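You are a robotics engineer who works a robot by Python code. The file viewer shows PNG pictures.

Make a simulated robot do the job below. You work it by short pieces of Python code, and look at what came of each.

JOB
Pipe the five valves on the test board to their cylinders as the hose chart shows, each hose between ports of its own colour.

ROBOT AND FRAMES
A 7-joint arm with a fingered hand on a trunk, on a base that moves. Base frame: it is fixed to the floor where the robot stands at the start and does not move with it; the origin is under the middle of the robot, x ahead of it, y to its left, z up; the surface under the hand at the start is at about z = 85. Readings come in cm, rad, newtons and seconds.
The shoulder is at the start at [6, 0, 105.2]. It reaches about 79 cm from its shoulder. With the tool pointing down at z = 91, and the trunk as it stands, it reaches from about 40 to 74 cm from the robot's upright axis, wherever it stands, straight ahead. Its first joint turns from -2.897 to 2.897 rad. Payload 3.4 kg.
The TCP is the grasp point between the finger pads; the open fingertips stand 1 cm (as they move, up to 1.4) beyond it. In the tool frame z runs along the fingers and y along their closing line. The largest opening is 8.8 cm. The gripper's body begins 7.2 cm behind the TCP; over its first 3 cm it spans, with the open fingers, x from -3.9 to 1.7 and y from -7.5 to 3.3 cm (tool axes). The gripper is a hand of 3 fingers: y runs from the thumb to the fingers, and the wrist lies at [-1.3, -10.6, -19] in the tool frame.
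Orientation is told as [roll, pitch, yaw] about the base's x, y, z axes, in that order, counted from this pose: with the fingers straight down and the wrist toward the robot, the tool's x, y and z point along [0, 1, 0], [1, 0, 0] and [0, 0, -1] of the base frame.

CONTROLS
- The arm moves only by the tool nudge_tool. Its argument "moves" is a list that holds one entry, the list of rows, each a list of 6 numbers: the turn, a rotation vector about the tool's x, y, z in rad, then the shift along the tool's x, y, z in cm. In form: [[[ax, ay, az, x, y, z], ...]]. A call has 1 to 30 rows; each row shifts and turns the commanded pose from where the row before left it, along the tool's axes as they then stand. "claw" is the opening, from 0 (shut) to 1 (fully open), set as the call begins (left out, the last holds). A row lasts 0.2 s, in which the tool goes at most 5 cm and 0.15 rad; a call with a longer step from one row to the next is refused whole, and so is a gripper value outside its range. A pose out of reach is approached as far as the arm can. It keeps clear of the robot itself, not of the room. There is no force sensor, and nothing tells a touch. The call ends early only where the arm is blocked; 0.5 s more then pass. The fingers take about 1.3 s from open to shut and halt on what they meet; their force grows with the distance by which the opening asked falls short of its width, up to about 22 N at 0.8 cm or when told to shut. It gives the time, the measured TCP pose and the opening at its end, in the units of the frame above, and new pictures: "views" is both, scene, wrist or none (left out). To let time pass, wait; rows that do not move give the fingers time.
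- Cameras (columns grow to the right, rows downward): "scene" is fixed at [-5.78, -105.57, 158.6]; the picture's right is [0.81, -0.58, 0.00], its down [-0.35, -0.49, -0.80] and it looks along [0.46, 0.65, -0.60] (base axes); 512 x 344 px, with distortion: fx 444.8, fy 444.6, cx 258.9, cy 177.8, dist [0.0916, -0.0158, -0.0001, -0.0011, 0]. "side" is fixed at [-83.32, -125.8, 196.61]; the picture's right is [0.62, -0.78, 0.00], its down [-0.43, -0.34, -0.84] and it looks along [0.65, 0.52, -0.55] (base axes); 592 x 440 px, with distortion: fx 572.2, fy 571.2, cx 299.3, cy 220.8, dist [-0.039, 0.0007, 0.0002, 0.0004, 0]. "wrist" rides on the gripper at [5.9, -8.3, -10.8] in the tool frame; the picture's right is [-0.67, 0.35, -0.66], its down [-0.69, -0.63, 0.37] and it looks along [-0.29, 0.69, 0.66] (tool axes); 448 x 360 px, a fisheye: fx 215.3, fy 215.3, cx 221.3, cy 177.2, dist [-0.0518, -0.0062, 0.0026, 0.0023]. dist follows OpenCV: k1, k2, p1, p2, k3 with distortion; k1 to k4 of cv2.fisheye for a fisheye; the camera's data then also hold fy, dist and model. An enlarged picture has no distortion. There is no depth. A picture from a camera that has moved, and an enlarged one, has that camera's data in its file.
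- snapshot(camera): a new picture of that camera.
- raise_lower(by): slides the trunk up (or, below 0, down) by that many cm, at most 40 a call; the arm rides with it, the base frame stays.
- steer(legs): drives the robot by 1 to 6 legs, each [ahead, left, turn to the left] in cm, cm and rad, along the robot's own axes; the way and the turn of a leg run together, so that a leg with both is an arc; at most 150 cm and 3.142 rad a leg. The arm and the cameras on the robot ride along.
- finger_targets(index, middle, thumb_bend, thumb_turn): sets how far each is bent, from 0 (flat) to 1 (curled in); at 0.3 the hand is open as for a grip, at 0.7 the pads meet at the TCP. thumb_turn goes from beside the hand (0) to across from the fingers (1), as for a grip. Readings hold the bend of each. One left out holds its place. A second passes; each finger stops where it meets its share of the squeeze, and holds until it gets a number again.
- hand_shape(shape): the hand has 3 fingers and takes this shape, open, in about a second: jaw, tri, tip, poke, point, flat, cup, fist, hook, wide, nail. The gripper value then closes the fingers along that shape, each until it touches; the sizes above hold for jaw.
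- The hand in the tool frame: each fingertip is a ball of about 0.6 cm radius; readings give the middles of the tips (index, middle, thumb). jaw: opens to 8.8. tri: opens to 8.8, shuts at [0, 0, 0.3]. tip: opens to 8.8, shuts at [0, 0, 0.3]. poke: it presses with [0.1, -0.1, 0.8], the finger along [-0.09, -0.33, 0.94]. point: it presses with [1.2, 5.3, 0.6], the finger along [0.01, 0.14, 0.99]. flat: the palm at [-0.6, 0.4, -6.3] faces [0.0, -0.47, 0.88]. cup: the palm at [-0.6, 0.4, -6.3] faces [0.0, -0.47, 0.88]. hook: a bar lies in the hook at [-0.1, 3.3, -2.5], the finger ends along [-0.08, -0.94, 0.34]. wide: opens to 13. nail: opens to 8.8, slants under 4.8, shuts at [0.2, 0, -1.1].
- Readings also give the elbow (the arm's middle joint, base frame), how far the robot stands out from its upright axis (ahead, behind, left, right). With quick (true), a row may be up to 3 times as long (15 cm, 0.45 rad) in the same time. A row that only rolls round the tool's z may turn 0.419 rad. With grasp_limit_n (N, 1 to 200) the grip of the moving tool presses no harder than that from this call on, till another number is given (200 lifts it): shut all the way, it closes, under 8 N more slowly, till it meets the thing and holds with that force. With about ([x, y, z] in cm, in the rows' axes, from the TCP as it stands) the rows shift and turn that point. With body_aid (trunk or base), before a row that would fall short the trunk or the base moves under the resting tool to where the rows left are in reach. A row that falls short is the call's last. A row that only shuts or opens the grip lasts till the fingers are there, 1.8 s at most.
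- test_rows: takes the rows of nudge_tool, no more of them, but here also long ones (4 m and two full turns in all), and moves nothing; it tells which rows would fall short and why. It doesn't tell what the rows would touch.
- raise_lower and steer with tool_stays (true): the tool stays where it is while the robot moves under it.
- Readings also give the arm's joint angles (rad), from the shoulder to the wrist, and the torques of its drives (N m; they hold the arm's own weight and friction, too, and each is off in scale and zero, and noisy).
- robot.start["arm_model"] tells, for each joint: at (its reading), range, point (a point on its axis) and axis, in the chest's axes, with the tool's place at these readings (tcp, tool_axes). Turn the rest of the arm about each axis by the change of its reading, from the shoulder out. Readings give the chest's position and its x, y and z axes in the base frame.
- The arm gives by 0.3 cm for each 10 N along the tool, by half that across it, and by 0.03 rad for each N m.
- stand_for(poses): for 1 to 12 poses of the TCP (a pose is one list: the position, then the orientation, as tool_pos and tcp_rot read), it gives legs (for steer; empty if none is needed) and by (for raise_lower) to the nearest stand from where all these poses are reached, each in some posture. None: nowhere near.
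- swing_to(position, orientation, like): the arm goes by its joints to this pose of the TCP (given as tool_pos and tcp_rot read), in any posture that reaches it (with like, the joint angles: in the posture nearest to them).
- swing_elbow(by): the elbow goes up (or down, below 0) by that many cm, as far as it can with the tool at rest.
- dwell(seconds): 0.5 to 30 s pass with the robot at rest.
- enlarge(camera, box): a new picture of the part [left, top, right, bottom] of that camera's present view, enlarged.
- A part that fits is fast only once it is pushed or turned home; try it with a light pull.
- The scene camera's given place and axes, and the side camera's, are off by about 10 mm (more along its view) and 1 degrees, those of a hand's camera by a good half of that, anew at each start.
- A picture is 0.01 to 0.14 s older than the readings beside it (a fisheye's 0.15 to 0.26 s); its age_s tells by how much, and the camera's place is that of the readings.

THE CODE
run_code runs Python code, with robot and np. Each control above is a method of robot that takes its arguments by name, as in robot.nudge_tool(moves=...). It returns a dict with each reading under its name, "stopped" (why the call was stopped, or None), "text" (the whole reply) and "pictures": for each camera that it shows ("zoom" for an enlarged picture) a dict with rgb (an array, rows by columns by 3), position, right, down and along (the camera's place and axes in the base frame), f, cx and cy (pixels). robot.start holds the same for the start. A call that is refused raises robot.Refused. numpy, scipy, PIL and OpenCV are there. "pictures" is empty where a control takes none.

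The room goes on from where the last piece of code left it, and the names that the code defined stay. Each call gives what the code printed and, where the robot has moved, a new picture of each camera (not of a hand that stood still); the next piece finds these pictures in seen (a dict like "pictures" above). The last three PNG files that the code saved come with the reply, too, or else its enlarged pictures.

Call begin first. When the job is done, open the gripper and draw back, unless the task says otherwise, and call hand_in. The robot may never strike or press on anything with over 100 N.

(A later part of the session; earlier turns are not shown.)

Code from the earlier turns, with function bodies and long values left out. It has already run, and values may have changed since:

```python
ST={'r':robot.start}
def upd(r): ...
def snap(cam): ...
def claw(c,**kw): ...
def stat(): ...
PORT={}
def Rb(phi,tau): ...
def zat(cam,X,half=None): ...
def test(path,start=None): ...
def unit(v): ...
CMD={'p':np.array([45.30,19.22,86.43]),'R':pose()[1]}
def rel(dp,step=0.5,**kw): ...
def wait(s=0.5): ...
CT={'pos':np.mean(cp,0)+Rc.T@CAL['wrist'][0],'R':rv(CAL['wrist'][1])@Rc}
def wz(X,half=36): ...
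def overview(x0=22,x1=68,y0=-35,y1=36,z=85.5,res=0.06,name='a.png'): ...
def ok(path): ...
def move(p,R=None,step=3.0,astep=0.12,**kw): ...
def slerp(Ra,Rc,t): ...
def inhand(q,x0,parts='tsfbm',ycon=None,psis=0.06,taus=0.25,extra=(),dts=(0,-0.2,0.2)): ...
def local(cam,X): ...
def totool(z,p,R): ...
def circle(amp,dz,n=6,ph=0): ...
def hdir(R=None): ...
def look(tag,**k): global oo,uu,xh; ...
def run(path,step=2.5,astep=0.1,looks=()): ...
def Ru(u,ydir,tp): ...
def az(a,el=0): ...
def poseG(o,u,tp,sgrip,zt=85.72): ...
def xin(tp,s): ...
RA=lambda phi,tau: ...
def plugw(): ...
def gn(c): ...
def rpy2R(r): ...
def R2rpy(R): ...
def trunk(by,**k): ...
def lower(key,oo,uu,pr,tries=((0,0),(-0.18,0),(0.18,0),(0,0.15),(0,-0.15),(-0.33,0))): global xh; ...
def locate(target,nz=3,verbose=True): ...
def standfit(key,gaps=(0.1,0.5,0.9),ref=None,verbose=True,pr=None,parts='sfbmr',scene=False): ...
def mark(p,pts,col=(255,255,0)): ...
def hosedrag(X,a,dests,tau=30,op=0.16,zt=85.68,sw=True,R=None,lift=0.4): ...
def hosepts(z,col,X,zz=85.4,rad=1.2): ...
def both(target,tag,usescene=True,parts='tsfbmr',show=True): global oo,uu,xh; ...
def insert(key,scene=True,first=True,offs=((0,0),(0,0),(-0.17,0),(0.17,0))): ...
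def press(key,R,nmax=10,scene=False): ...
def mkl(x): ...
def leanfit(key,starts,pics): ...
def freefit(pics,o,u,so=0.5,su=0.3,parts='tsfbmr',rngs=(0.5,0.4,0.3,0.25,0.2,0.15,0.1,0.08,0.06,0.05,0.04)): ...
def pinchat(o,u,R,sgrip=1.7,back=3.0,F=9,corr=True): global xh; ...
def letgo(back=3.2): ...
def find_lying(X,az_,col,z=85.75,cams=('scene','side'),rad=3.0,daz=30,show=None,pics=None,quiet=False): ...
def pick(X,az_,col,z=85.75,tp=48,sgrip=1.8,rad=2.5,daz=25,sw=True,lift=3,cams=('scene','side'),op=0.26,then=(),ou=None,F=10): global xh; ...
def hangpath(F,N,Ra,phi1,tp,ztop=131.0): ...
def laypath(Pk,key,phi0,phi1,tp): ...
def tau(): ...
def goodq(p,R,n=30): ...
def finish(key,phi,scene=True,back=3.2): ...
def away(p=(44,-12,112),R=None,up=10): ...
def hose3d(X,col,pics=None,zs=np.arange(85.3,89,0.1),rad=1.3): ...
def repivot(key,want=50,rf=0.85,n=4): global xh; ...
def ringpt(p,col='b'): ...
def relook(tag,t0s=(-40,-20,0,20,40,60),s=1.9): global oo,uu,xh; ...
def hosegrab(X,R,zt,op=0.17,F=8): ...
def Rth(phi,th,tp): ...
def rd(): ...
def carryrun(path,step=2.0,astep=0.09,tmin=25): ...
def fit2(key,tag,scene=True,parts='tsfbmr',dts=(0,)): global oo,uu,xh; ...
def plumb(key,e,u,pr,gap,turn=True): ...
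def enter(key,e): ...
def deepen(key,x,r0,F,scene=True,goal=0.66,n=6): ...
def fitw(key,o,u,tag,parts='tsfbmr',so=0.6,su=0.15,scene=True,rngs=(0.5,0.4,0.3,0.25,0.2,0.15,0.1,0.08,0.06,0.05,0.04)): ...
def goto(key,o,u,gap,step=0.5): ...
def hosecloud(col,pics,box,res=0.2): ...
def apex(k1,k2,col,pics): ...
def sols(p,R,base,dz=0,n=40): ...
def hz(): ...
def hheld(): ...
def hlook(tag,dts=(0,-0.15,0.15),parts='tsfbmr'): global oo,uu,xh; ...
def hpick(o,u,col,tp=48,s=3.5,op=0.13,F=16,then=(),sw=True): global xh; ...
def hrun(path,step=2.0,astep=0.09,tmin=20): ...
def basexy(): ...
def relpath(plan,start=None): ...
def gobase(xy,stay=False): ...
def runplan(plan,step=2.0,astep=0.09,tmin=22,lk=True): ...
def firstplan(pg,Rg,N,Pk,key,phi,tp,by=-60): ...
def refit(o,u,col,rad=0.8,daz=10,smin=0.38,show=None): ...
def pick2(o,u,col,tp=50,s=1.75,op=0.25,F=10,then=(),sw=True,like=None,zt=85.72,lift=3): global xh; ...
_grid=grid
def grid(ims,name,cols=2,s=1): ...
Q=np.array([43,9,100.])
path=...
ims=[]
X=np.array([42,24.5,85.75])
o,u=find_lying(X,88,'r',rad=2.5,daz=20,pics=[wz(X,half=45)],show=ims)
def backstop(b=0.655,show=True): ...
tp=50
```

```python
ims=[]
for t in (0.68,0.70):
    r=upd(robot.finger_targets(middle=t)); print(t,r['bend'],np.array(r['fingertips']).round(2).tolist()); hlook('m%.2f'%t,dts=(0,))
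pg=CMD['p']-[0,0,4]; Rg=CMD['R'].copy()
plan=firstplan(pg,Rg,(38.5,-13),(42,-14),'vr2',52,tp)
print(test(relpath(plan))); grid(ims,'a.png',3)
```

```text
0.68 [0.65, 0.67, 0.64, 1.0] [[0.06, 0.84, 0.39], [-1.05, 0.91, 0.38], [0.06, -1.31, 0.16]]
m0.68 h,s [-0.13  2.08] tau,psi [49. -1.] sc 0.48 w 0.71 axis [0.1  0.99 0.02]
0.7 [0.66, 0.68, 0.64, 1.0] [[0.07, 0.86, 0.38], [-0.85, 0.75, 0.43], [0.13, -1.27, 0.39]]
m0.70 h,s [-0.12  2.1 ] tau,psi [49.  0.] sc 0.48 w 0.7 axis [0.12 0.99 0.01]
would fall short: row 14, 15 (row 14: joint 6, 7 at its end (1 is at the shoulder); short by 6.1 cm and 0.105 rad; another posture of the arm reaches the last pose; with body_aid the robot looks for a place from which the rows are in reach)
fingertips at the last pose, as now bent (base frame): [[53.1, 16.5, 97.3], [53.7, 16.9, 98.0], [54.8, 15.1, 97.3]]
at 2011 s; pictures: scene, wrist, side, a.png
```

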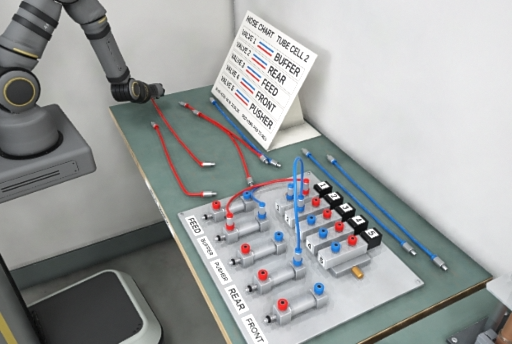

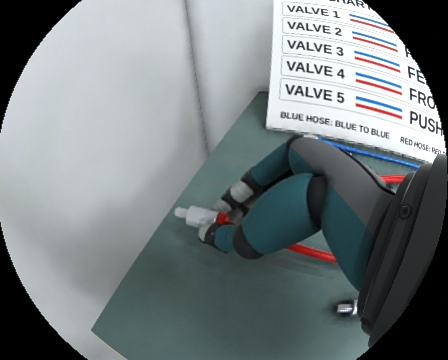

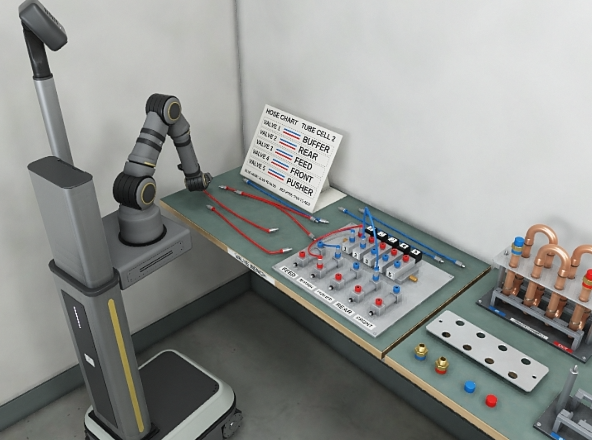

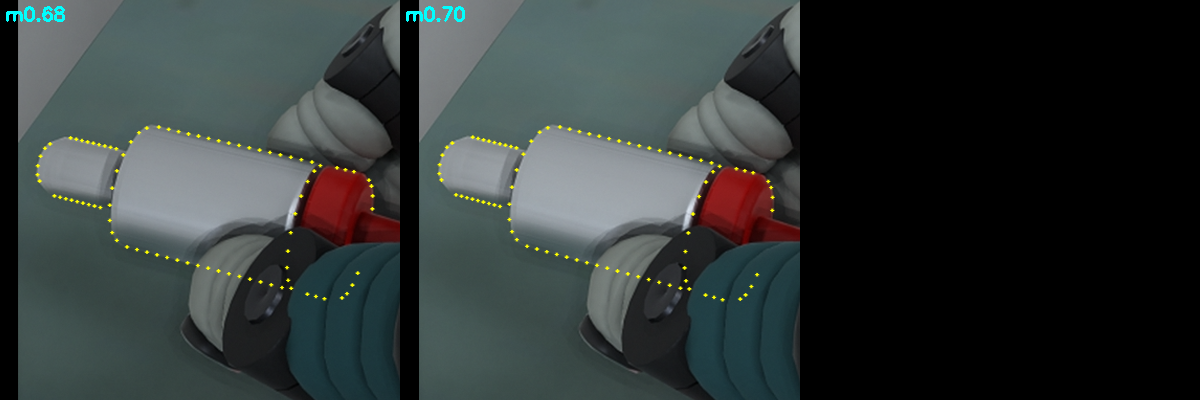

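```python
ims=[]
p0,R0p=CMD['p'].copy(),CMD['R'].copy()
steps=[plan[0],((plan[0][0]+plan[1][0])/2,slerp(plan[0][1],plan[1][1],0.5))]+plan[1:5]
for i,s in enumerate(steps):
    okk=runplan([s],step=2.0,astep=0.09); print('   ',np.array(ST['r']['fingertips']).round(2).tolist())
    ims.append(zat('scene',CMD['p']+[0,-2,-1],26)['rgb'][:,56:456])
    if not okk: break
stat(); grid(ims,'a.png',4)
```

```text
w0 h,s [-0.16  2.11] tau,psi [44.  3.] sc 0.45 w 0.69 axis [ 0.12  0.66 -0.74]
    [[0.14, 0.83, 0.41], [-0.85, 0.75, 0.43], [0.1, -1.44, 0.29]]
w0 h,s [-0.11  2.1 ] tau,psi [42.  4.] sc 0.53 w 0.69 axis [ 0.06  0.44 -0.9 ]
    [[0.14, 0.83, 0.41], [-0.85, 0.75, 0.43], [0.1, -1.44, 0.29]]
w0 h,s [-0.15  2.11] tau,psi [40.  5.] sc 0.58 w 0.69 axis [ 0.04  0.19 -0.98]
    [[0.14, 0.83, 0.41], [-0.85, 0.75, 0.43], [0.1, -1.44, 0.29]]
w0 h,s [-0.2  2.1] tau,psi [32.  2.] sc 0.13 w 0.22 axis [-0.16  0.27 -0.95]
pivoted or lost at 0
    [[0.11, 0.67, 0.35], [-0.95, 0.68, 0.3], [0.12, -1.08, 0.22]]
t 2020.3 p [39.98, 4.16, 117.54] rot [-0.698, 0.001, 0.639] w 0.22 q [-1.635, -1.117, -0.862, 2.234, 1.583, -1.293, -3.011] el [5.98, -16.74, 124.81] base [-4.05, 5.5, -0.001] tr [-58.6, 0.4]
at 2021 s; pictures: scene, wrist, side, a.png
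```

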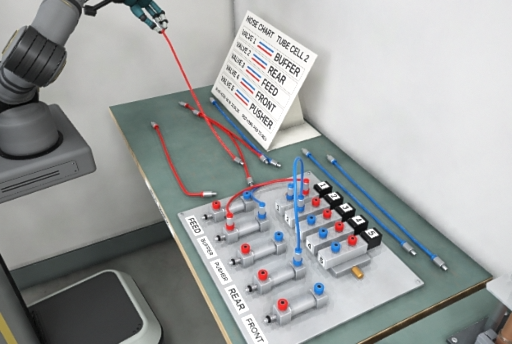

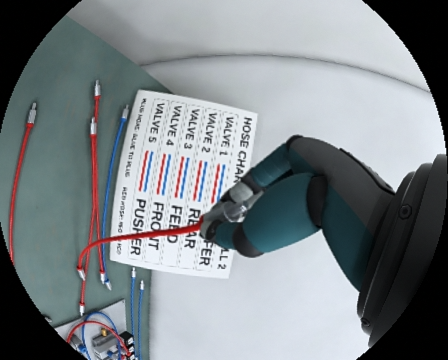

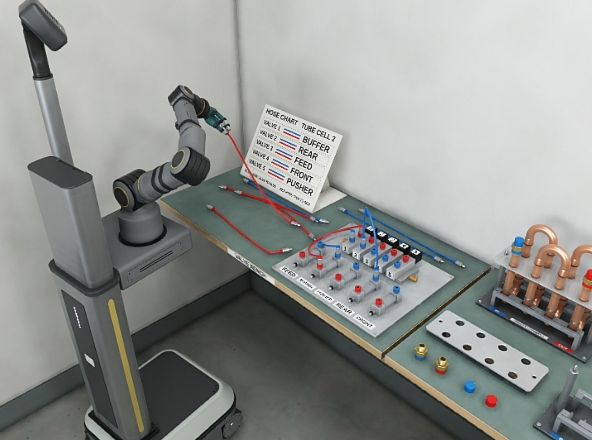

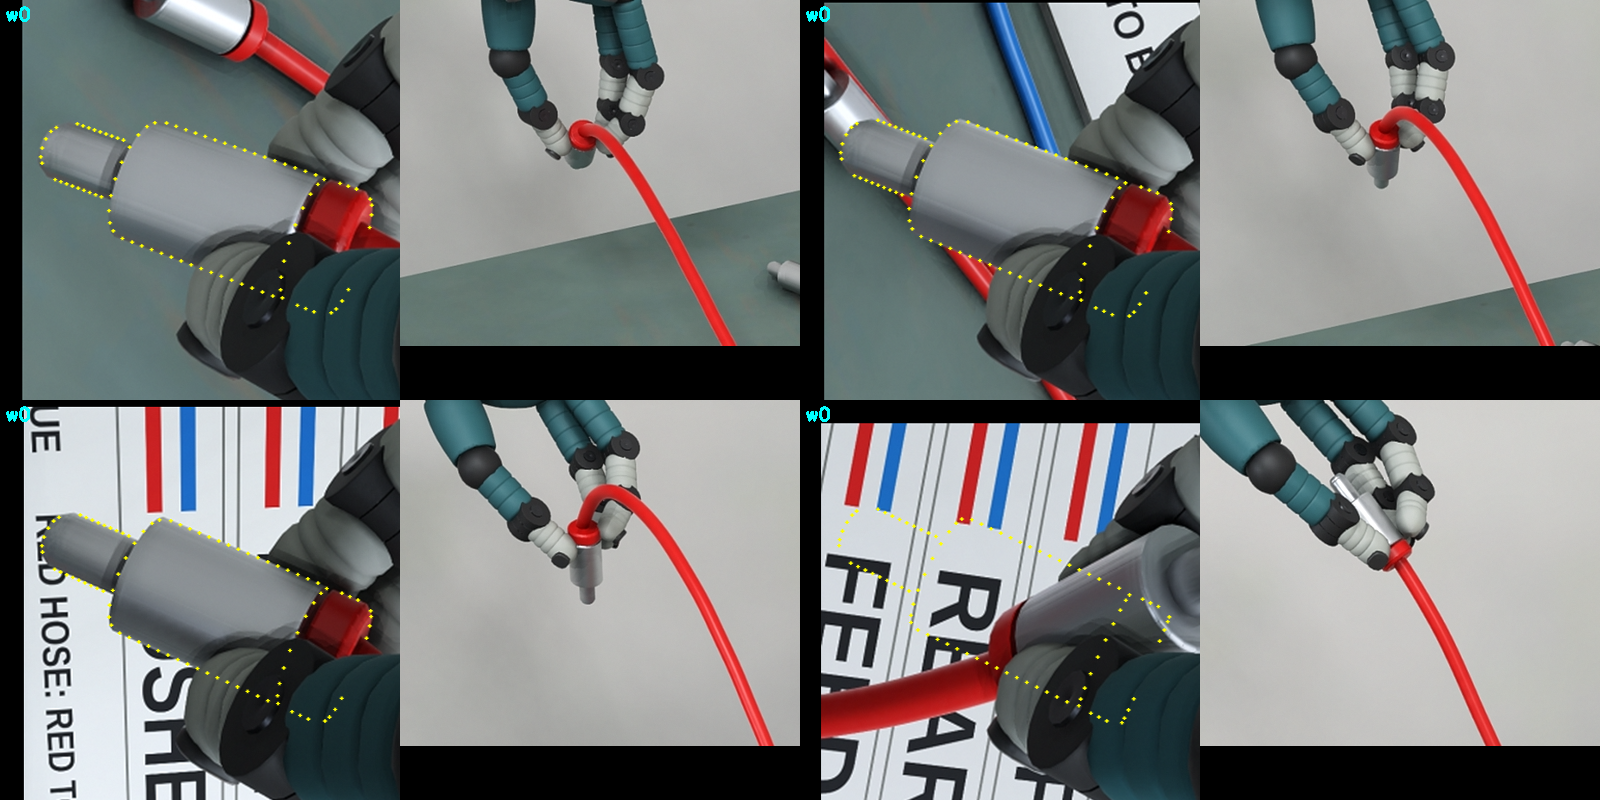

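```python
ims=[]
Rc=CMD['R'].copy()
path=[(np.array([41,-8,126.]),Rc),(np.array([40.5,-16,129.5]),Rc),(np.array([40.5,-14,126.5]),Rc),(np.array([40.5,0,120.]),Rc),(np.array([41,14,106.]),Rb(-75,55)),(np.array([41.5,22,94.]),Rb(-90,55)),(np.array([41.5,23.5,88.]),Rb(-92,50))]
if ok(path):
    for i,q_ in enumerate(path):
        move(*q_,step=2,astep=0.12)
        if i in (1,3): ims.append(snap('scene'))
    wait(); ims.append(hz()); print(rd())
stat(); grid(ims,'a.png',3)
```

```text
NOT OK: would fall short: row 1, 2, 3, 4, 7 (row 1: joint 7 at its end (1 is at the shoulder); short by 14.8 cm and 0.0 rad; another posture of the arm reaches the last pose; with body_aid the robot looks for a place from which the rows are in reach)
fingertips at the last pose, as now bent (base frame): [[42.3, 23.5, 87.9], [42.1, 22.8, 88.5], [40.5, 23.7, 88.0]]
t 2020.3 p [39.98, 4.16, 117.54] rot [-0.698, 0.001, 0.639] w 0.22 q [-1.635, -1.117, -0.862, 2.234, 1.583, -1.293, -3.011] el [5.98, -16.74, 124.81] base [-4.05, 5.5, -0.001] tr [-58.6, 0.4]
at 2021 s; pictures: scene, wrist, side
```

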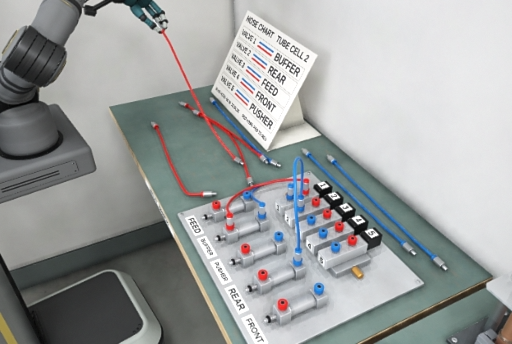

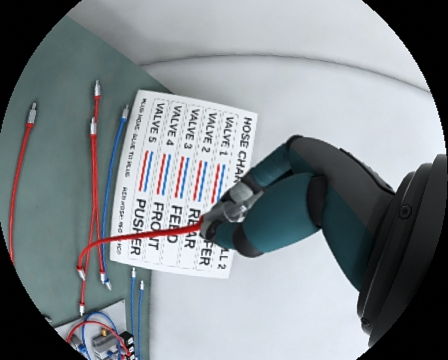

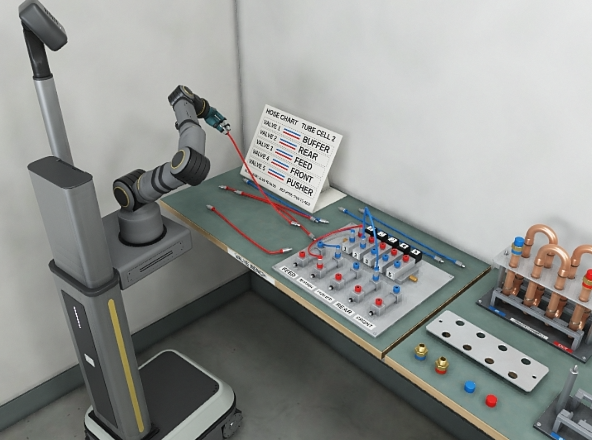

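```python
ims=[]
pts=[[41,-8,126.],[40.5,-16,129.5],[40.5,-14,126.5],[40.5,0,120.],[41,14,106.],[41.5,22,94.],[41.5,23.5,88.]]
good=[]
for ph in (-75,-95,-115):
    for ta in (50,65,80):
        path=[(CMD['p'],Rb(ph,ta))]+[(np.array(p_),Rb(ph,ta)) for p_ in pts[:4]]+[(np.array(p_),Rb(-95,max(ta,60))) for p_ in pts[4:]]
        t=test(path); print(ph,ta,t[:90].replace('\n',' '))
        if t.startswith('every'): good.append(path)
print(len(good))
```

```text
-75 50 would fall short: row 2, 3, 4, 5, 8 (row 2: joint 7 at its end (1 is at the shoulder); sho
-75 65 would fall short: row 2, 3, 4, 5 (row 2: joint 7 at its end (1 is at the shoulder); short 
-75 80 would fall short: row 2, 3, 4, 5 (row 2: joint 7 at its end (1 is at the shoulder); short 
-95 50 would fall short: row 3, 8 (row 3: joint 7 at its end (1 is at the shoulder); short by 1.9
-95 65 would fall short: row 3 (row 3: joint 7 at its end (1 is at the shoulder); short by 1.3 cm
-95 80 every row is in reach fingertips at the last pose, as now bent (base frame): [[42.3, 23.6,
-115 50 would fall short: row 8 (row 8: joint 1, 2 at its end (1 is at the shoulder); short by 2.9
-115 65 every row is in reach fingertips at the last pose, as now bent (base frame): [[42.2, 23.6,
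-115 80 every row is in reach fingertips at the last pose, as now bent (base frame): [[42.2, 23.6,
3
at 2021 s; pictures: scene, wrist, side
```

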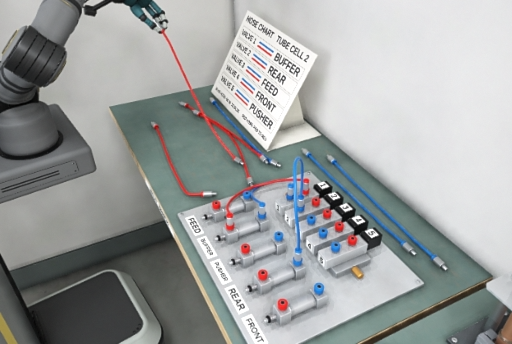

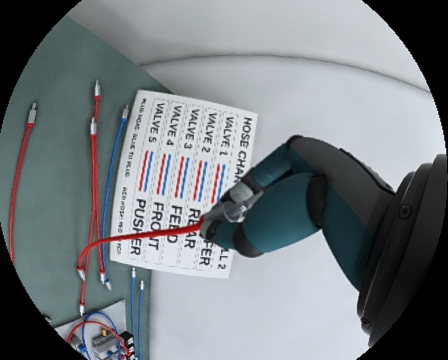

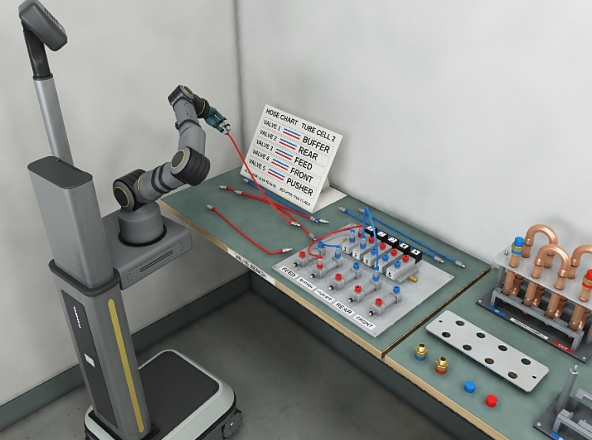

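```python
ims=[]
for i,q_ in enumerate(good[1]):
    if move(*q_,step=2,astep=0.12)['bad']: break
    if i in (2,4): ims.append(snap('scene'))
wait(); ims.append(hz()); print(rd())
def open3(b=0.55):
    for k in range(2): r=upd(robot.finger_targets(index=b,middle=b,thumb_bend=b))
    return r
open3(0.52); xh=None; ims.append(hz()); rel([0,0,10],step=2); upd(robot.hand_shape(shape='tip')); claw(0.25)
stat(); grid(ims,'b.png',4); overview(22,72,-40,36,res=0.08)
```

```text
(0.12, [0.69, 0.7, 0.66, 1.0], [[0.15, 0.57, 0.26], [0.06, -1.0, 0.24]])
t 2044.7 p [41.71, 23.64, 97.59] rot [-0.438, -0.002, -0.096] w 2.07 q [-2.836, -1.098, -1.742, 1.874, 1.332, -1.688, -1.67] el [25.56, 1.53, 122.64] base [-4.05, 5.5, -0.001] tr [-58.6, 0.4]
at 2045 s; pictures: scene, wrist, side, a.png
```

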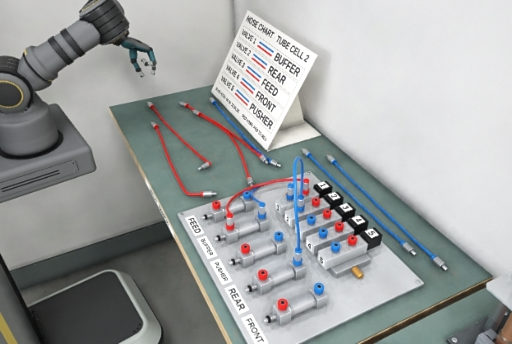

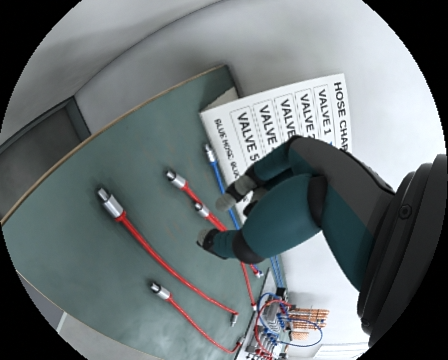

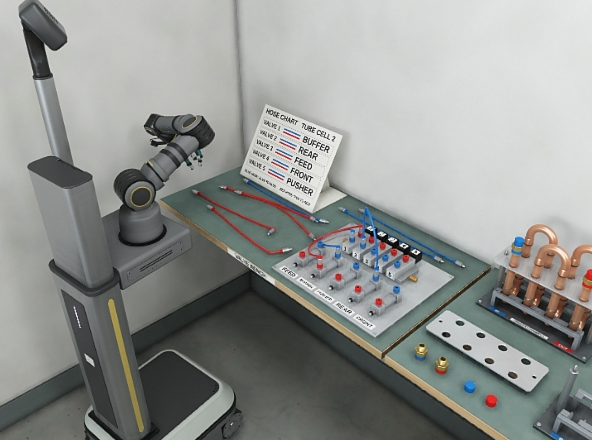

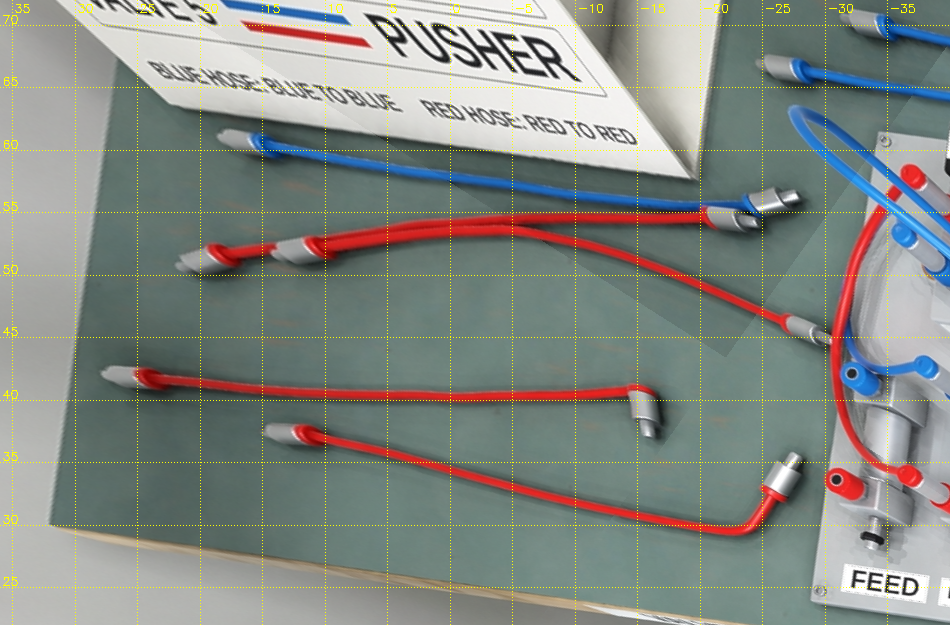

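```python
ims=[]
o,u=find_lying(np.array([39.4,-15.5,85.75]),-168,'r',rad=1.5,daz=20,show=ims); o=o-[0.25,0,0]
for bs in ((-3,-10),(-3,-22),(-3,0)):
    for tp_ in (36,44):
        pg,Rg=poseG(o,u,tp_,1.3); s=[a for a in sols(pg+[0,0,4],Rg,bs,n=24) if a[2][1]>0]
        print(bs,tp_,len(s),[(round(a[0],2),a[2].round(1).tolist()) for a in s[:2]])
ims.append(zat('scene',o,20)); grid(ims,'a.png',3)
```

```text
plug [ 38.07 -15.96  85.75] az -170.5 scores 3.1 0.42
(-3, -10) 36 9 [(np.float64(0.3), [0.4, 1.1, 0.3, 1.1, 0.1, 1.7, -1.8]), (np.float64(0.3), [0.6, 1.2, 0.7, 1.1, -0.2, 1.7, -1.6])]
(-3, -10) 44 6 [(np.float64(0.14), [0.4, 1.2, 0.3, 0.9, 0.1, 1.9, -1.7]), (np.float64(0.14), [0.6, 1.3, 0.7, 0.9, -0.2, 1.9, -1.5])]
(-3, -22) 36 10 [(np.float64(0.49), [0.5, 1.2, 0.8, 1.3, -0.1, 1.5, -1.4]), (np.float64(0.47), [0.2, 1.0, 0.3, 1.3, 0.3, 1.5, -1.6])]
(-3, -22) 44 9 [(np.float64(0.33), [0.4, 1.3, 0.8, 1.1, -0.1, 1.7, -1.3]), (np.float64(0.31), [0.2, 1.2, 0.3, 1.1, 0.3, 1.7, -1.5])]
(-3, 0) 36 3 [(np.float64(0.07), [0.6, 1.3, 0.3, 0.7, 0.0, 1.9, -1.9]), (np.float64(0.06), [0.5, 1.3, 0.1, 0.7, 0.1, 1.9, -1.9])]
(-3, 0) 44 0 []
at 2045 s; pictures: a.png
```

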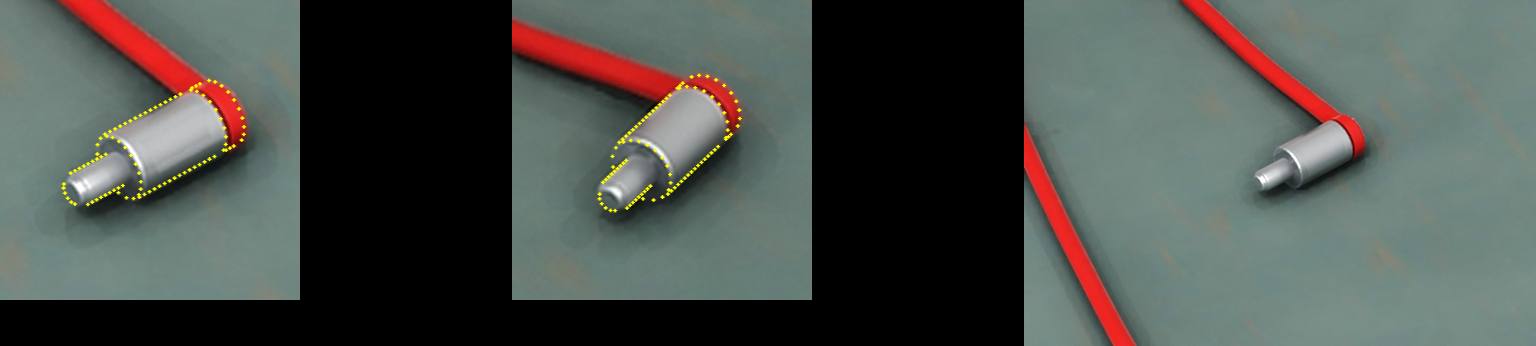

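```python
ims=[]
move(np.array([36,10,110.]),step=4); gobase((-3.5,-22))
tp=44; K=PORT['vr2']
plan=[([41,-17,91],Rth(12,35,tp)),([43,-22,96],Rth(18,90,tp)),(None,(-6,-42)),([48,-36,102],Rb(30,tp)),(None,(-8,-59)),(K+[1.8,-0.5,10],Rb(48,tp)),(K+[0.3,-0.2,5.5],Rb(52,tp))]
print(pick2(o,u,'r',tp,s=1.15,op=0.24,then=relpath(plan+[(K+[0,0,2.0],Rb(52,35))]))); ims.append(zat('scene',CMD['p'],20)); stat(); grid(ims,'a.png',3)
```

```text
base [-2.95, -21.93, -0.002] None
  refit [ 37.79 -15.99] az -170.9 sc 0.57
  refit [ 37.85 -15.98] az -171.1 sc 0.56
  touch [(-0.02, 1.2), (-0.1, 4.1)] tips [85.78 85.81]
lift h,s [-0.29  1.35] tau,psi [44.  4.] sc 0.45 w 0.75 axis [-1.   -0.09 -0.01]
True
t 2064.3 p [39.19, -15.64, 88.9] rot [0.768, -0.001, 1.724] w 0.75 q [0.185, 1.208, 0.276, 1.038, 0.297, 1.698, -1.522] el [27.72, -25.96, 117.28] base [-2.95, -21.92, -0.004] tr [-58.5, 0.5]
at 2065 s; pictures: scene, wrist, side, a.png
```

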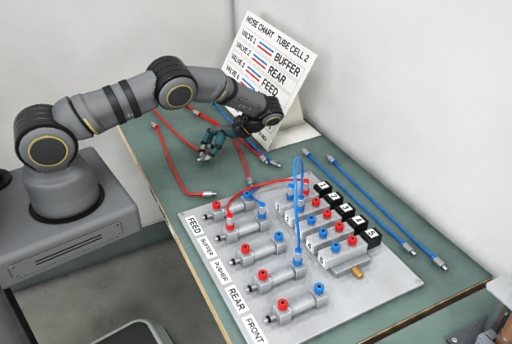

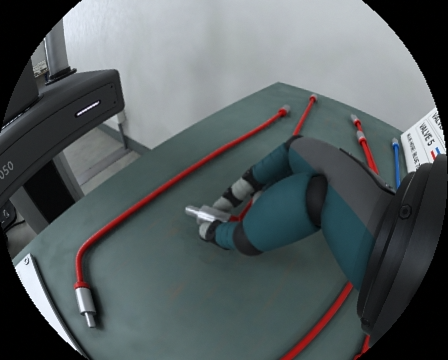

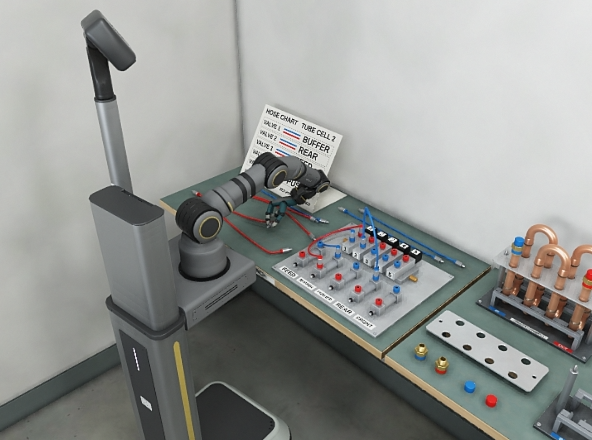

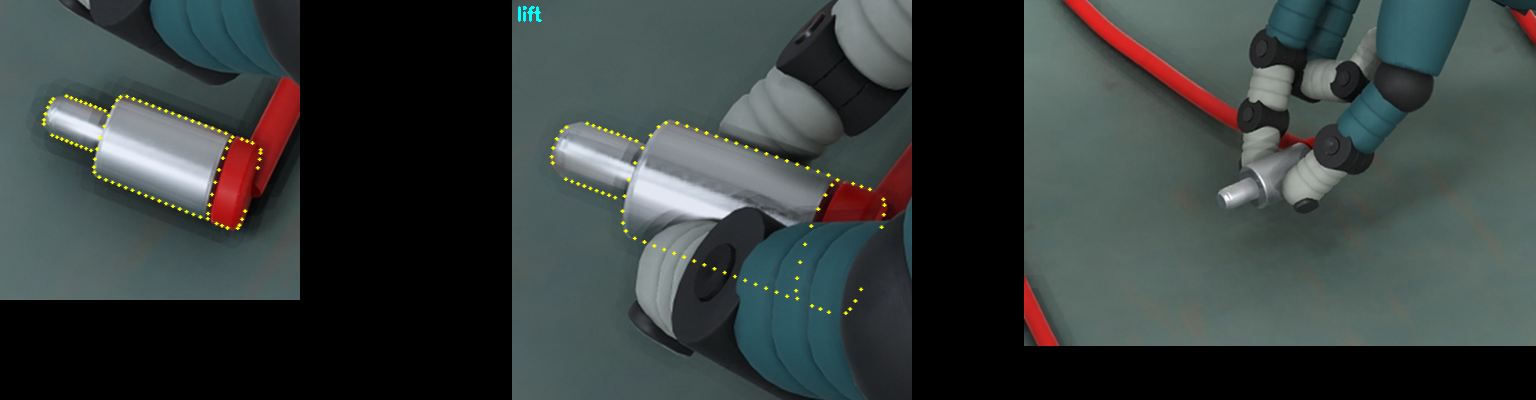

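```python
ims=[]
print(runplan(plan)); stat(); grid(ims,'a.png',4)
```

```text
w0 h,s [-0.33  1.37] tau,psi [43.  3.] sc 0.39 w 0.75 axis [-0.82 -0.12 -0.56]
w1 h,s [-0.37  1.35] tau,psi [40. -1.] sc 0.44 w 0.67 axis [-0.06 -0.05 -1.  ]
base [-6.23, -42.42, -0.007] None
w2 h,s [-0.31  1.29] tau,psi [38. -5.] sc 0.41 w 0.5 axis [-0.07 -0.11 -0.99]
w3 h,s [-0.45  1.37] tau,psi [43. -2.] sc 0.53 w 0.5 axis [ 0.   -0.05 -1.  ]
base [-8.26, -58.63, -0.005] None
w4 h,s [-0.44  1.36] tau,psi [43. -2.] sc 0.53 w 0.5 axis [ 0.01 -0.04 -1.  ]
OFF/STOPPED: None [ 0.08  0.97 -0.47] [ 0.06 -0.02 -0.06] []
False
t 2082.8 p [51.49, -49.28, 101.35] rot [-0.858, -0.028, 2.352] w 0.45 q [0.663, 1.176, 1.047, 1.084, 0.12, 1.257, -2.726] el [19.1, -71.38, 119.5] base [-8.28, -58.59, -0.005] tr [-58.6, 0.4]
at 2083 s; pictures: scene, wrist, side, a.png
```

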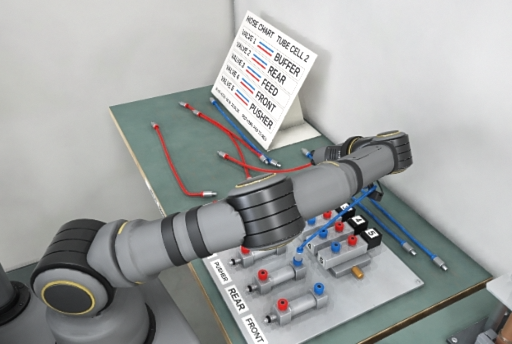

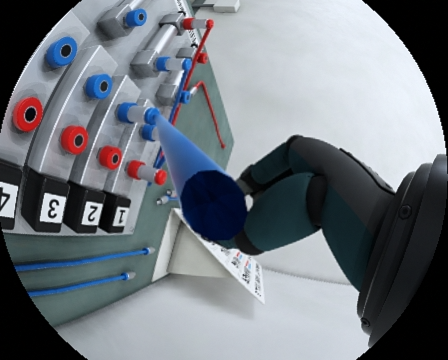

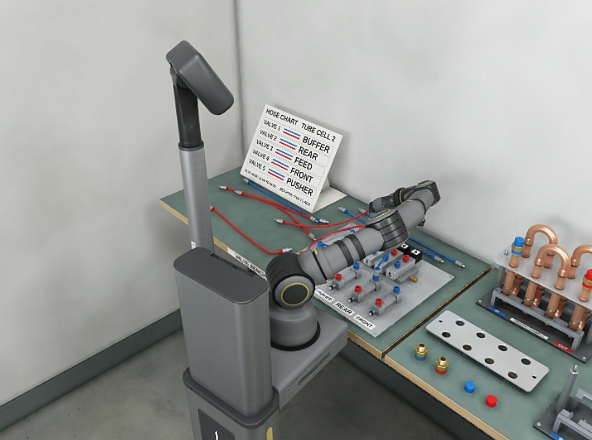

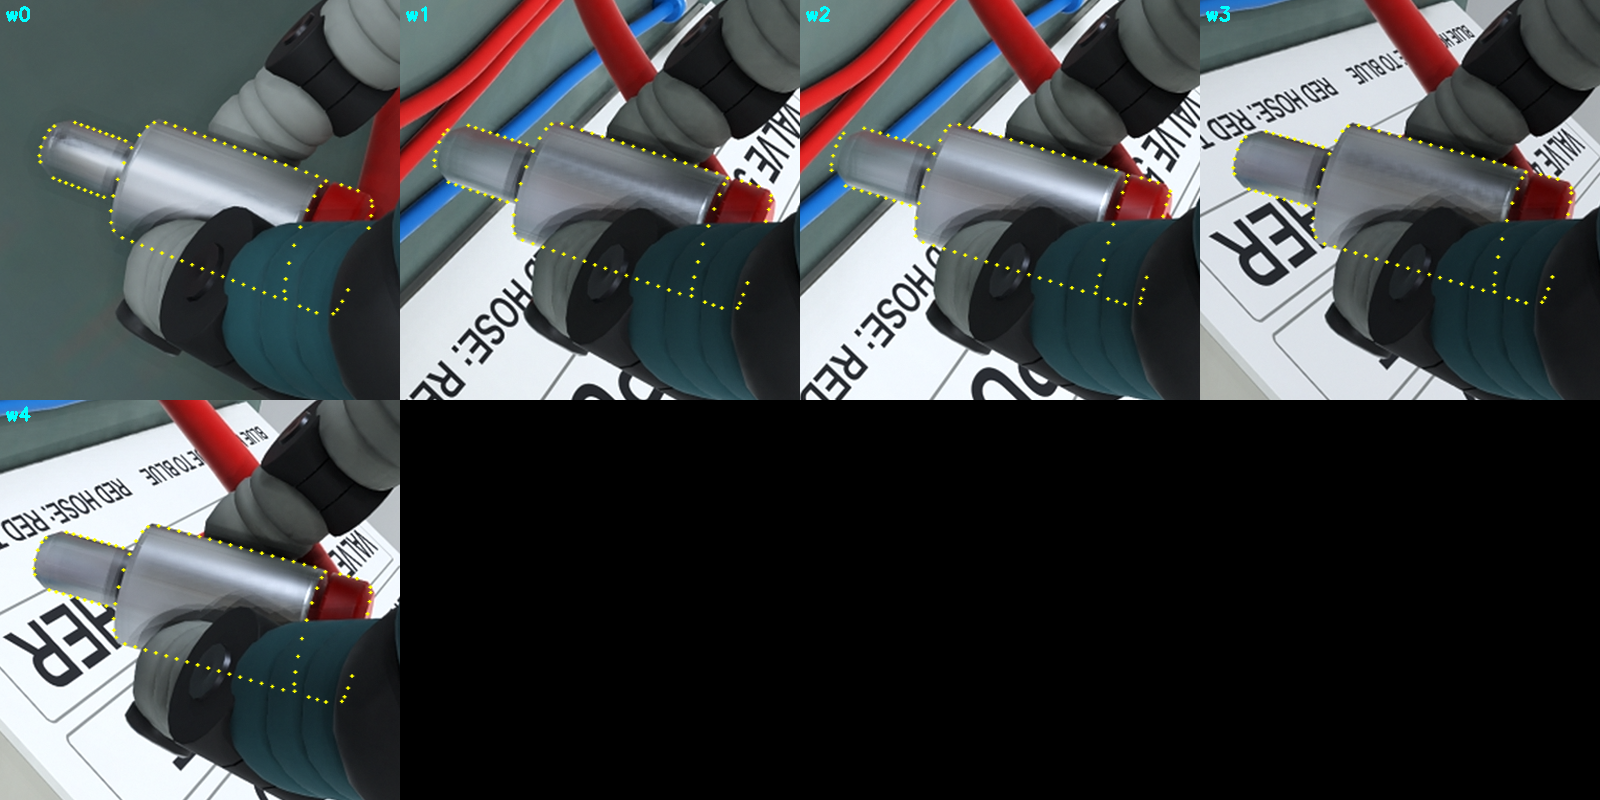

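```python
ims=[]
move(np.array([49.5,-42.5,102]),Rb(38,tp),step=1.5); ims.append(snap('scene'))
move(np.array([48,-36,102]),Rb(30,tp),step=1.5); wait(); hlook('back',dts=(0,)); ims.append(zat('scene',np.array([42,-54,98.]),55)); stat(); grid(ims,'a.png',3)
```

```text
OFF/STOPPED: None [-0.63 -1.13 -0.07] [-0.06  0.02  0.06] []
back h,s [-0.41  1.24] tau,psi [36. -3.] sc 0.53 w 0.37 axis [-0.08 -0.11 -0.99]
t 2087.1 p [48.14, -36.02, 102.14] rot [-0.807, -0.001, 2.099] w 0.37 q [0.592, 0.93, 1.1, 1.573, 0.204, 0.613, -2.435] el [17.69, -68.28, 125.55] base [-8.26, -58.62, -0.005] tr [-58.6, 0.4]
at 2088 s; pictures: scene, wrist, side, a.png
```

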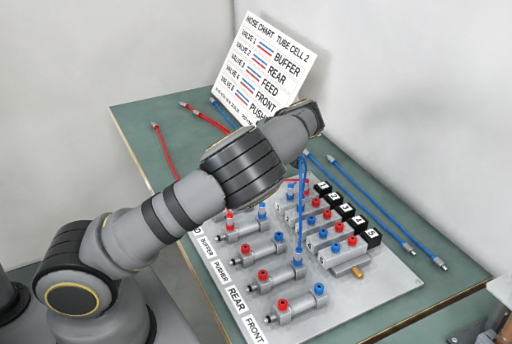

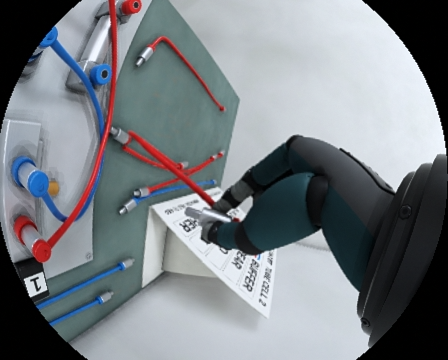

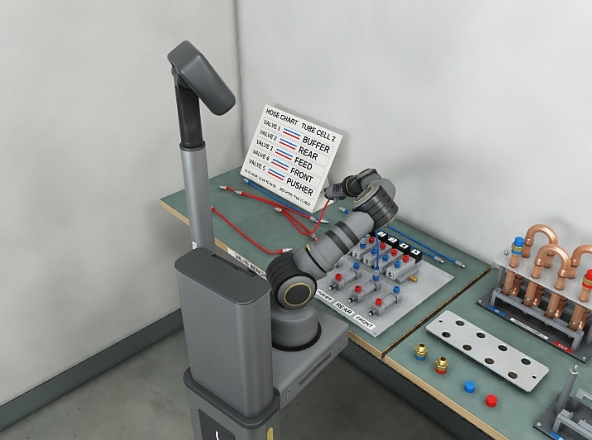

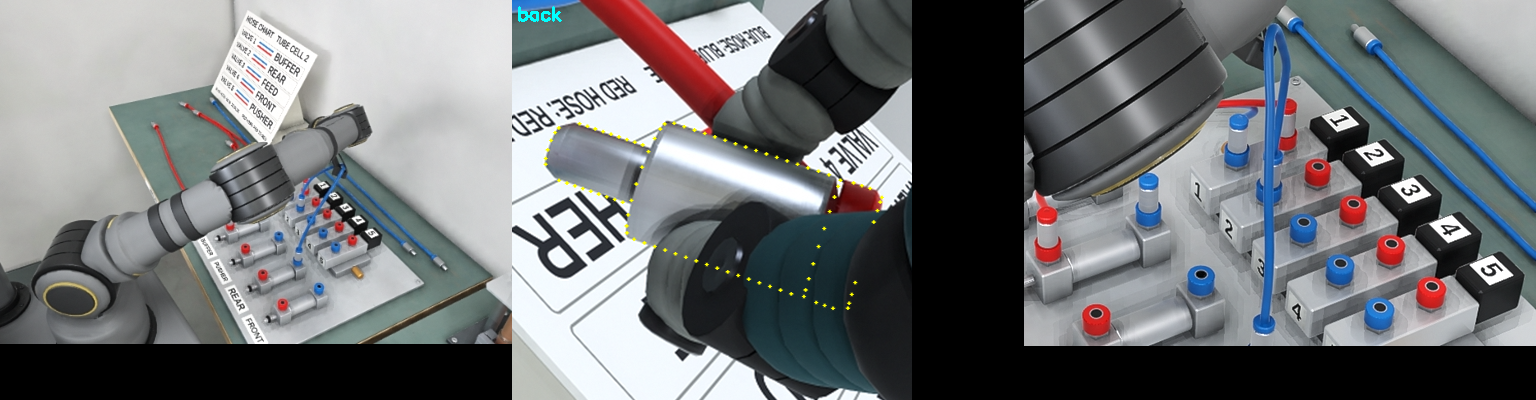

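```python
ims=[]
from scipy.special import ellipk, ellipe
def archpts(k1,k2,tilt=0,L=39.0,n=40):
    A_,B_=PORT[k1]+[0,0,2.6],PORT[k2]+[0,0,2.6]; D=np.linalg.norm(B_-A_); c=(B_-A_)/D; nn=unit(np.cross(c,[0,0,1])); up=np.cross(nn,c); up=up*np.cos(np.radians(tilt))+nn*np.sin(np.radians(tilt))
    s=(np.arange(n)+0.5)/n; best=None
    for a in np.linspace(-0.6,0.8,141):
        th=np.pi/2*np.cos(np.pi*s)+a*np.sin(2*np.pi*s); x=np.cumsum(np.cos(th))*L/n; y=np.cumsum(np.sin(th))*L/n
        if best is None or abs(x[-1]-D)<best[0]: best=(abs(x[-1]-D),x,y)
    return A_+best[1][:,None]*c+best[2][:,None]*up
ARCH={'B2':archpts('vb2','cb4')}
HANDS=[('cam',[5.9,-8.3,-10.8],2.3),('brk',[4.5,-8.8,-13.5],1.3),('brk',[2.5,-9,-16],1.5),('wrist',[-1.3,-10.6,-19],4.8),('body',[-1.2,-6.5,-14],3.8),('body',[-1.1,-3.5,-10],3.2),('body',[-1.1,0.3,-8.5],2.9),('knk',[-0.3,3.4,-6.5],1.6),('idx',[0,4.2,-3.5],1.1),('idx',[0,2.6,-1.3],0.8),('thb',[0,-4.2,-6],1.6),('thb',[0,-3.4,-3],1.0),('tips',[0,0,0],1.6)]
def clear(path,start=None,verbose=True):
    p0,Ra=start or (CMD['p'],CMD['R']); out=[]
    for i,s in enumerate(path):
        if s[0] is None: continue
        p1,R1=np.array(s[0],float),s[1]; best=(99,'','')
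        for t in np.linspace(0.05,1,20):
            p=p0+(p1-p0)*t; R=slerp(Ra,R1,t)
            for k,Aa in ARCH.items():
                for nm,c,r_ in HANDS:
                    d=np.linalg.norm(Aa-(p+R@np.array(c)),axis=1).min()-r_-0.3
                    if d<best[0]: best=(round(float(d),1),nm,k)
        out.append((i,)+best); p0,Ra=p1,R1
    if verbose: print('clear',out)
    return min(o_[1] for o_ in out)
print(ARCH['B2'][:,2].max())
plan=[([47.5,-30,105],Rb(30,40)),([50.5,-31,106],Rb(52,40)),(K+[1.5,-0.5,11],Rb(54,40)),(K+[0.3,-0.2,5.5],Rb(54,40))]
fin=[(K+[0,0,1.9],Rb(54,38))]
clear(plan+fin); print(test(relpath(plan+fin)))
```

```text
109.20914258576575
clear [(0, 0.3, 'cam', 'B2'), (1, 4.0, 'cam', 'B2'), (2, 0.2, 'knk', 'B2'), (3, -1.1, 'idx', 'B2'), (4, -1.0, 'idx', 'B2')]
every row is in reach
fingertips at the last pose, as now bent (base frame): [[48.9, -48.9, 93.6], [47.7, -52.5, 97.4], [50.6, -50.1, 93.7]]
at 2090 s; pictures: scene, wrist, side
```

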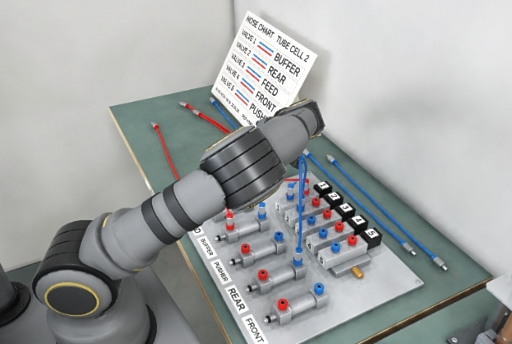

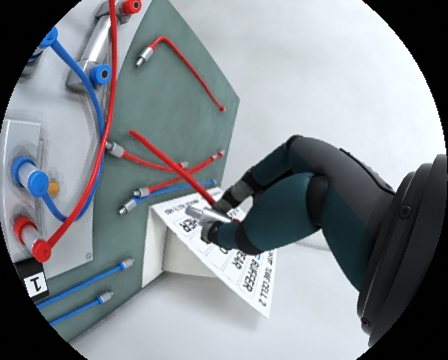

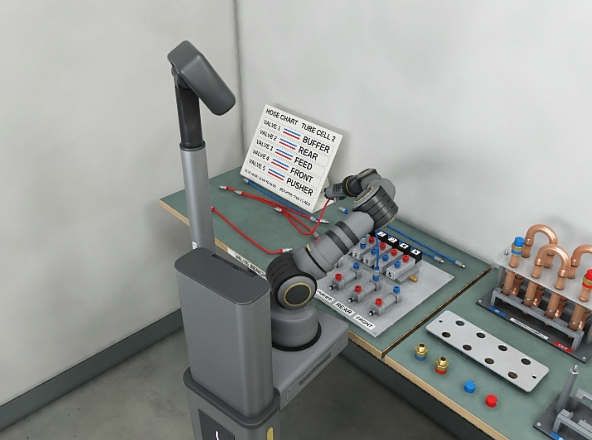

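```python
ims=[]
plan=[([48.5,-32.5,106],Rb(30,38)),([51,-33,106.5],Rb(52,38)),(K+[1.8,-0.5,11],Rb(54,38)),(K+[0.6,-0.4,5.3],Rb(54,38))]
clear(plan+fin)
if ok(relpath(plan+fin)): print(runplan(plan))
stat(); grid(ims,'a.png',4)
```

```text
clear [(0, 0.2, 'cam', 'B2'), (1, 2.3, 'cam', 'B2'), (2, 0.4, 'knk', 'B2'), (3, -0.9, 'idx', 'B2'), (4, -0.9, 'idx', 'B2')]
w0 h,s [-0.51  1.13] tau,psi [28. -2.] sc 0.48 w 0.37 axis [-0.14 -0.12 -0.98]
w1 h,s [-0.65  1.11] tau,psi [25. -2.] sc 0.52 w 0.37 axis [-0.1  -0.2  -0.97]
w2 h,s [-0.48  1.13] tau,psi [24. -3.] sc 0.50 w 0.37 axis [-0.1  -0.23 -0.97]
w3 h,s [-0.58  1.14] tau,psi [26. -3.] sc 0.49 w 0.37 axis [-0.09 -0.2  -0.98]
True
t 2100.4 p [50.31, -50.13, 97.26] rot [-0.908, 0.002, 2.511] w 0.37 q [0.634, 1.302, 1.044, 0.995, 0.044, 1.372, -2.897] el [20.2, -71.41, 116.34] base [-8.26, -58.62, -0.005] tr [-58.6, 0.4]
at 2101 s; pictures: scene, wrist, side, a.png
```

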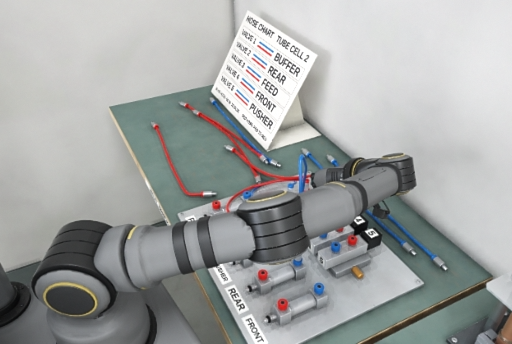

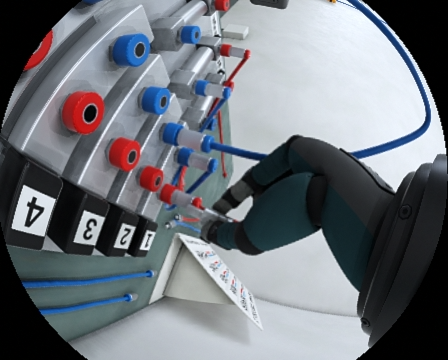

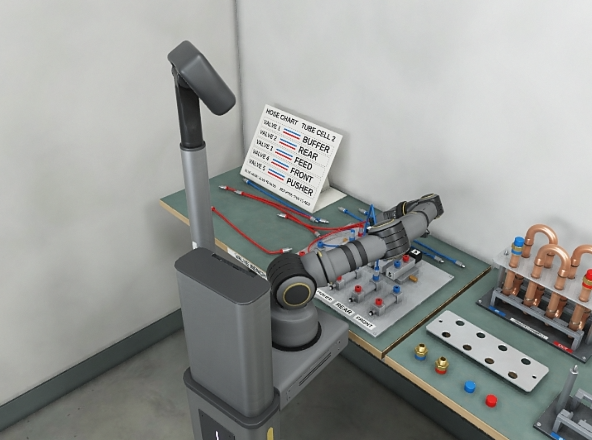

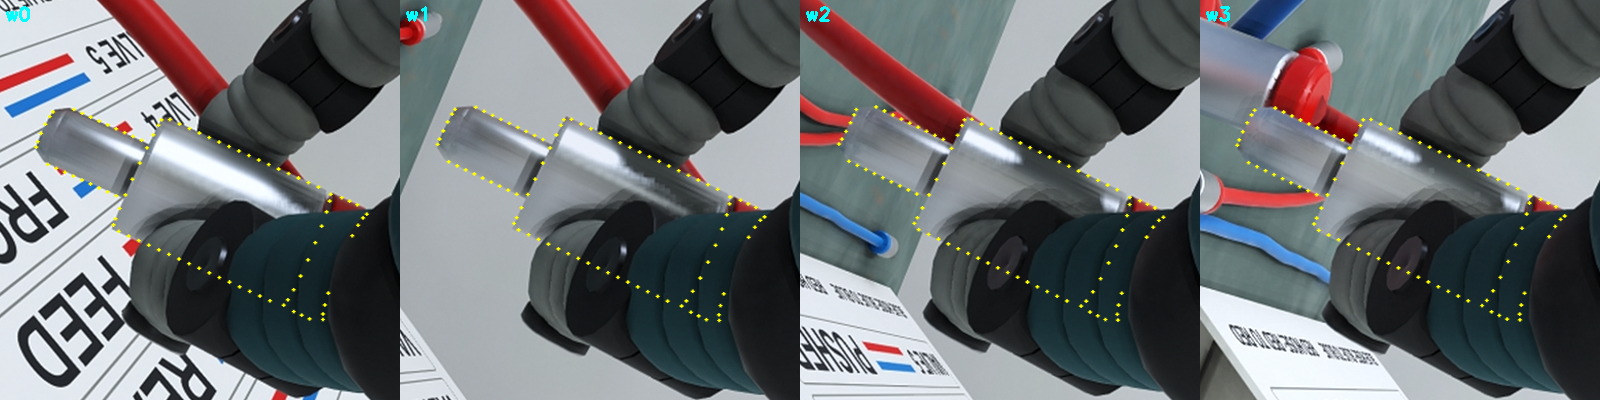

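```python
ims=[]
def setpose(key,e,pr,Rn,gap,step=0.7):
    "turn the hand to Rn about the tip and set the tip gap over the hole"
    p,R,_=pr; dR=Rn@CMD['R'].T; tipw=PORT[key]+e; pn=PORT[key]+[0,0,gap]-dR@(tipw-p); r=move(CMD['p']+pn-p,Rn,step=step,astep=0.06); wait(); return r
e,u,pr=fit2('vr2','a',scene=False)
Rn=Rb(58,31)
if ok([(CMD['p']+[0,0,-1],Rn),(K+[0,0,1.8],Rn)]):
    setpose('vr2',e,pr,Rn,0.7); e,u,pr=fit2('vr2','b',scene=False)
    print('cam',pr[0]+pr[1]@CT['pos'])
    r0,F,z=enter('vr2',e); x,im=standfit('vr2',[0.7,1.0,1.2],scene=False); ims.append(im)
stat(); grid(ims,'a.png',4)
```

```text
a h,s [-0.57  1.14] tau 25 sc 0.46 0.00 wrist tip [ 1.03 -0.44  3.06] both [ 1.03 -0.44  3.06] axis [-0.09 -0.2  -0.97] n 4
  b h,s [-0.47  1.13] tau 27 sc 0.50 0.00 wrist tip [0.02 0.06 0.76] both [0.02 0.06 0.76] axis [-0.01 -0.06 -1.  ] n 4
cam [ 49.82 -64.7   95.39]
  enter [(-0.05, -0.4), (-0.2, 0.4), (-0.35, 2.2), (-0.5, 3.7)]
  vr2 gap 0.90 lean(deg) x -0.7 y 6.8 off [-0.12  0.01] score 0.38 n 3
t 2107.1 p [49.15, -50.0, 93.77] rot [-1.034, -0.001, 2.58] w 0.3 q [0.7, 1.45, 1.159, 1.019, -0.056, 1.382, -3.021] el [19.81, -73.22, 112.01] base [-8.26, -58.62, -0.005] tr [-58.0, 1.0]
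at 2107 s; pictures: scene, wrist, side, a.png
```

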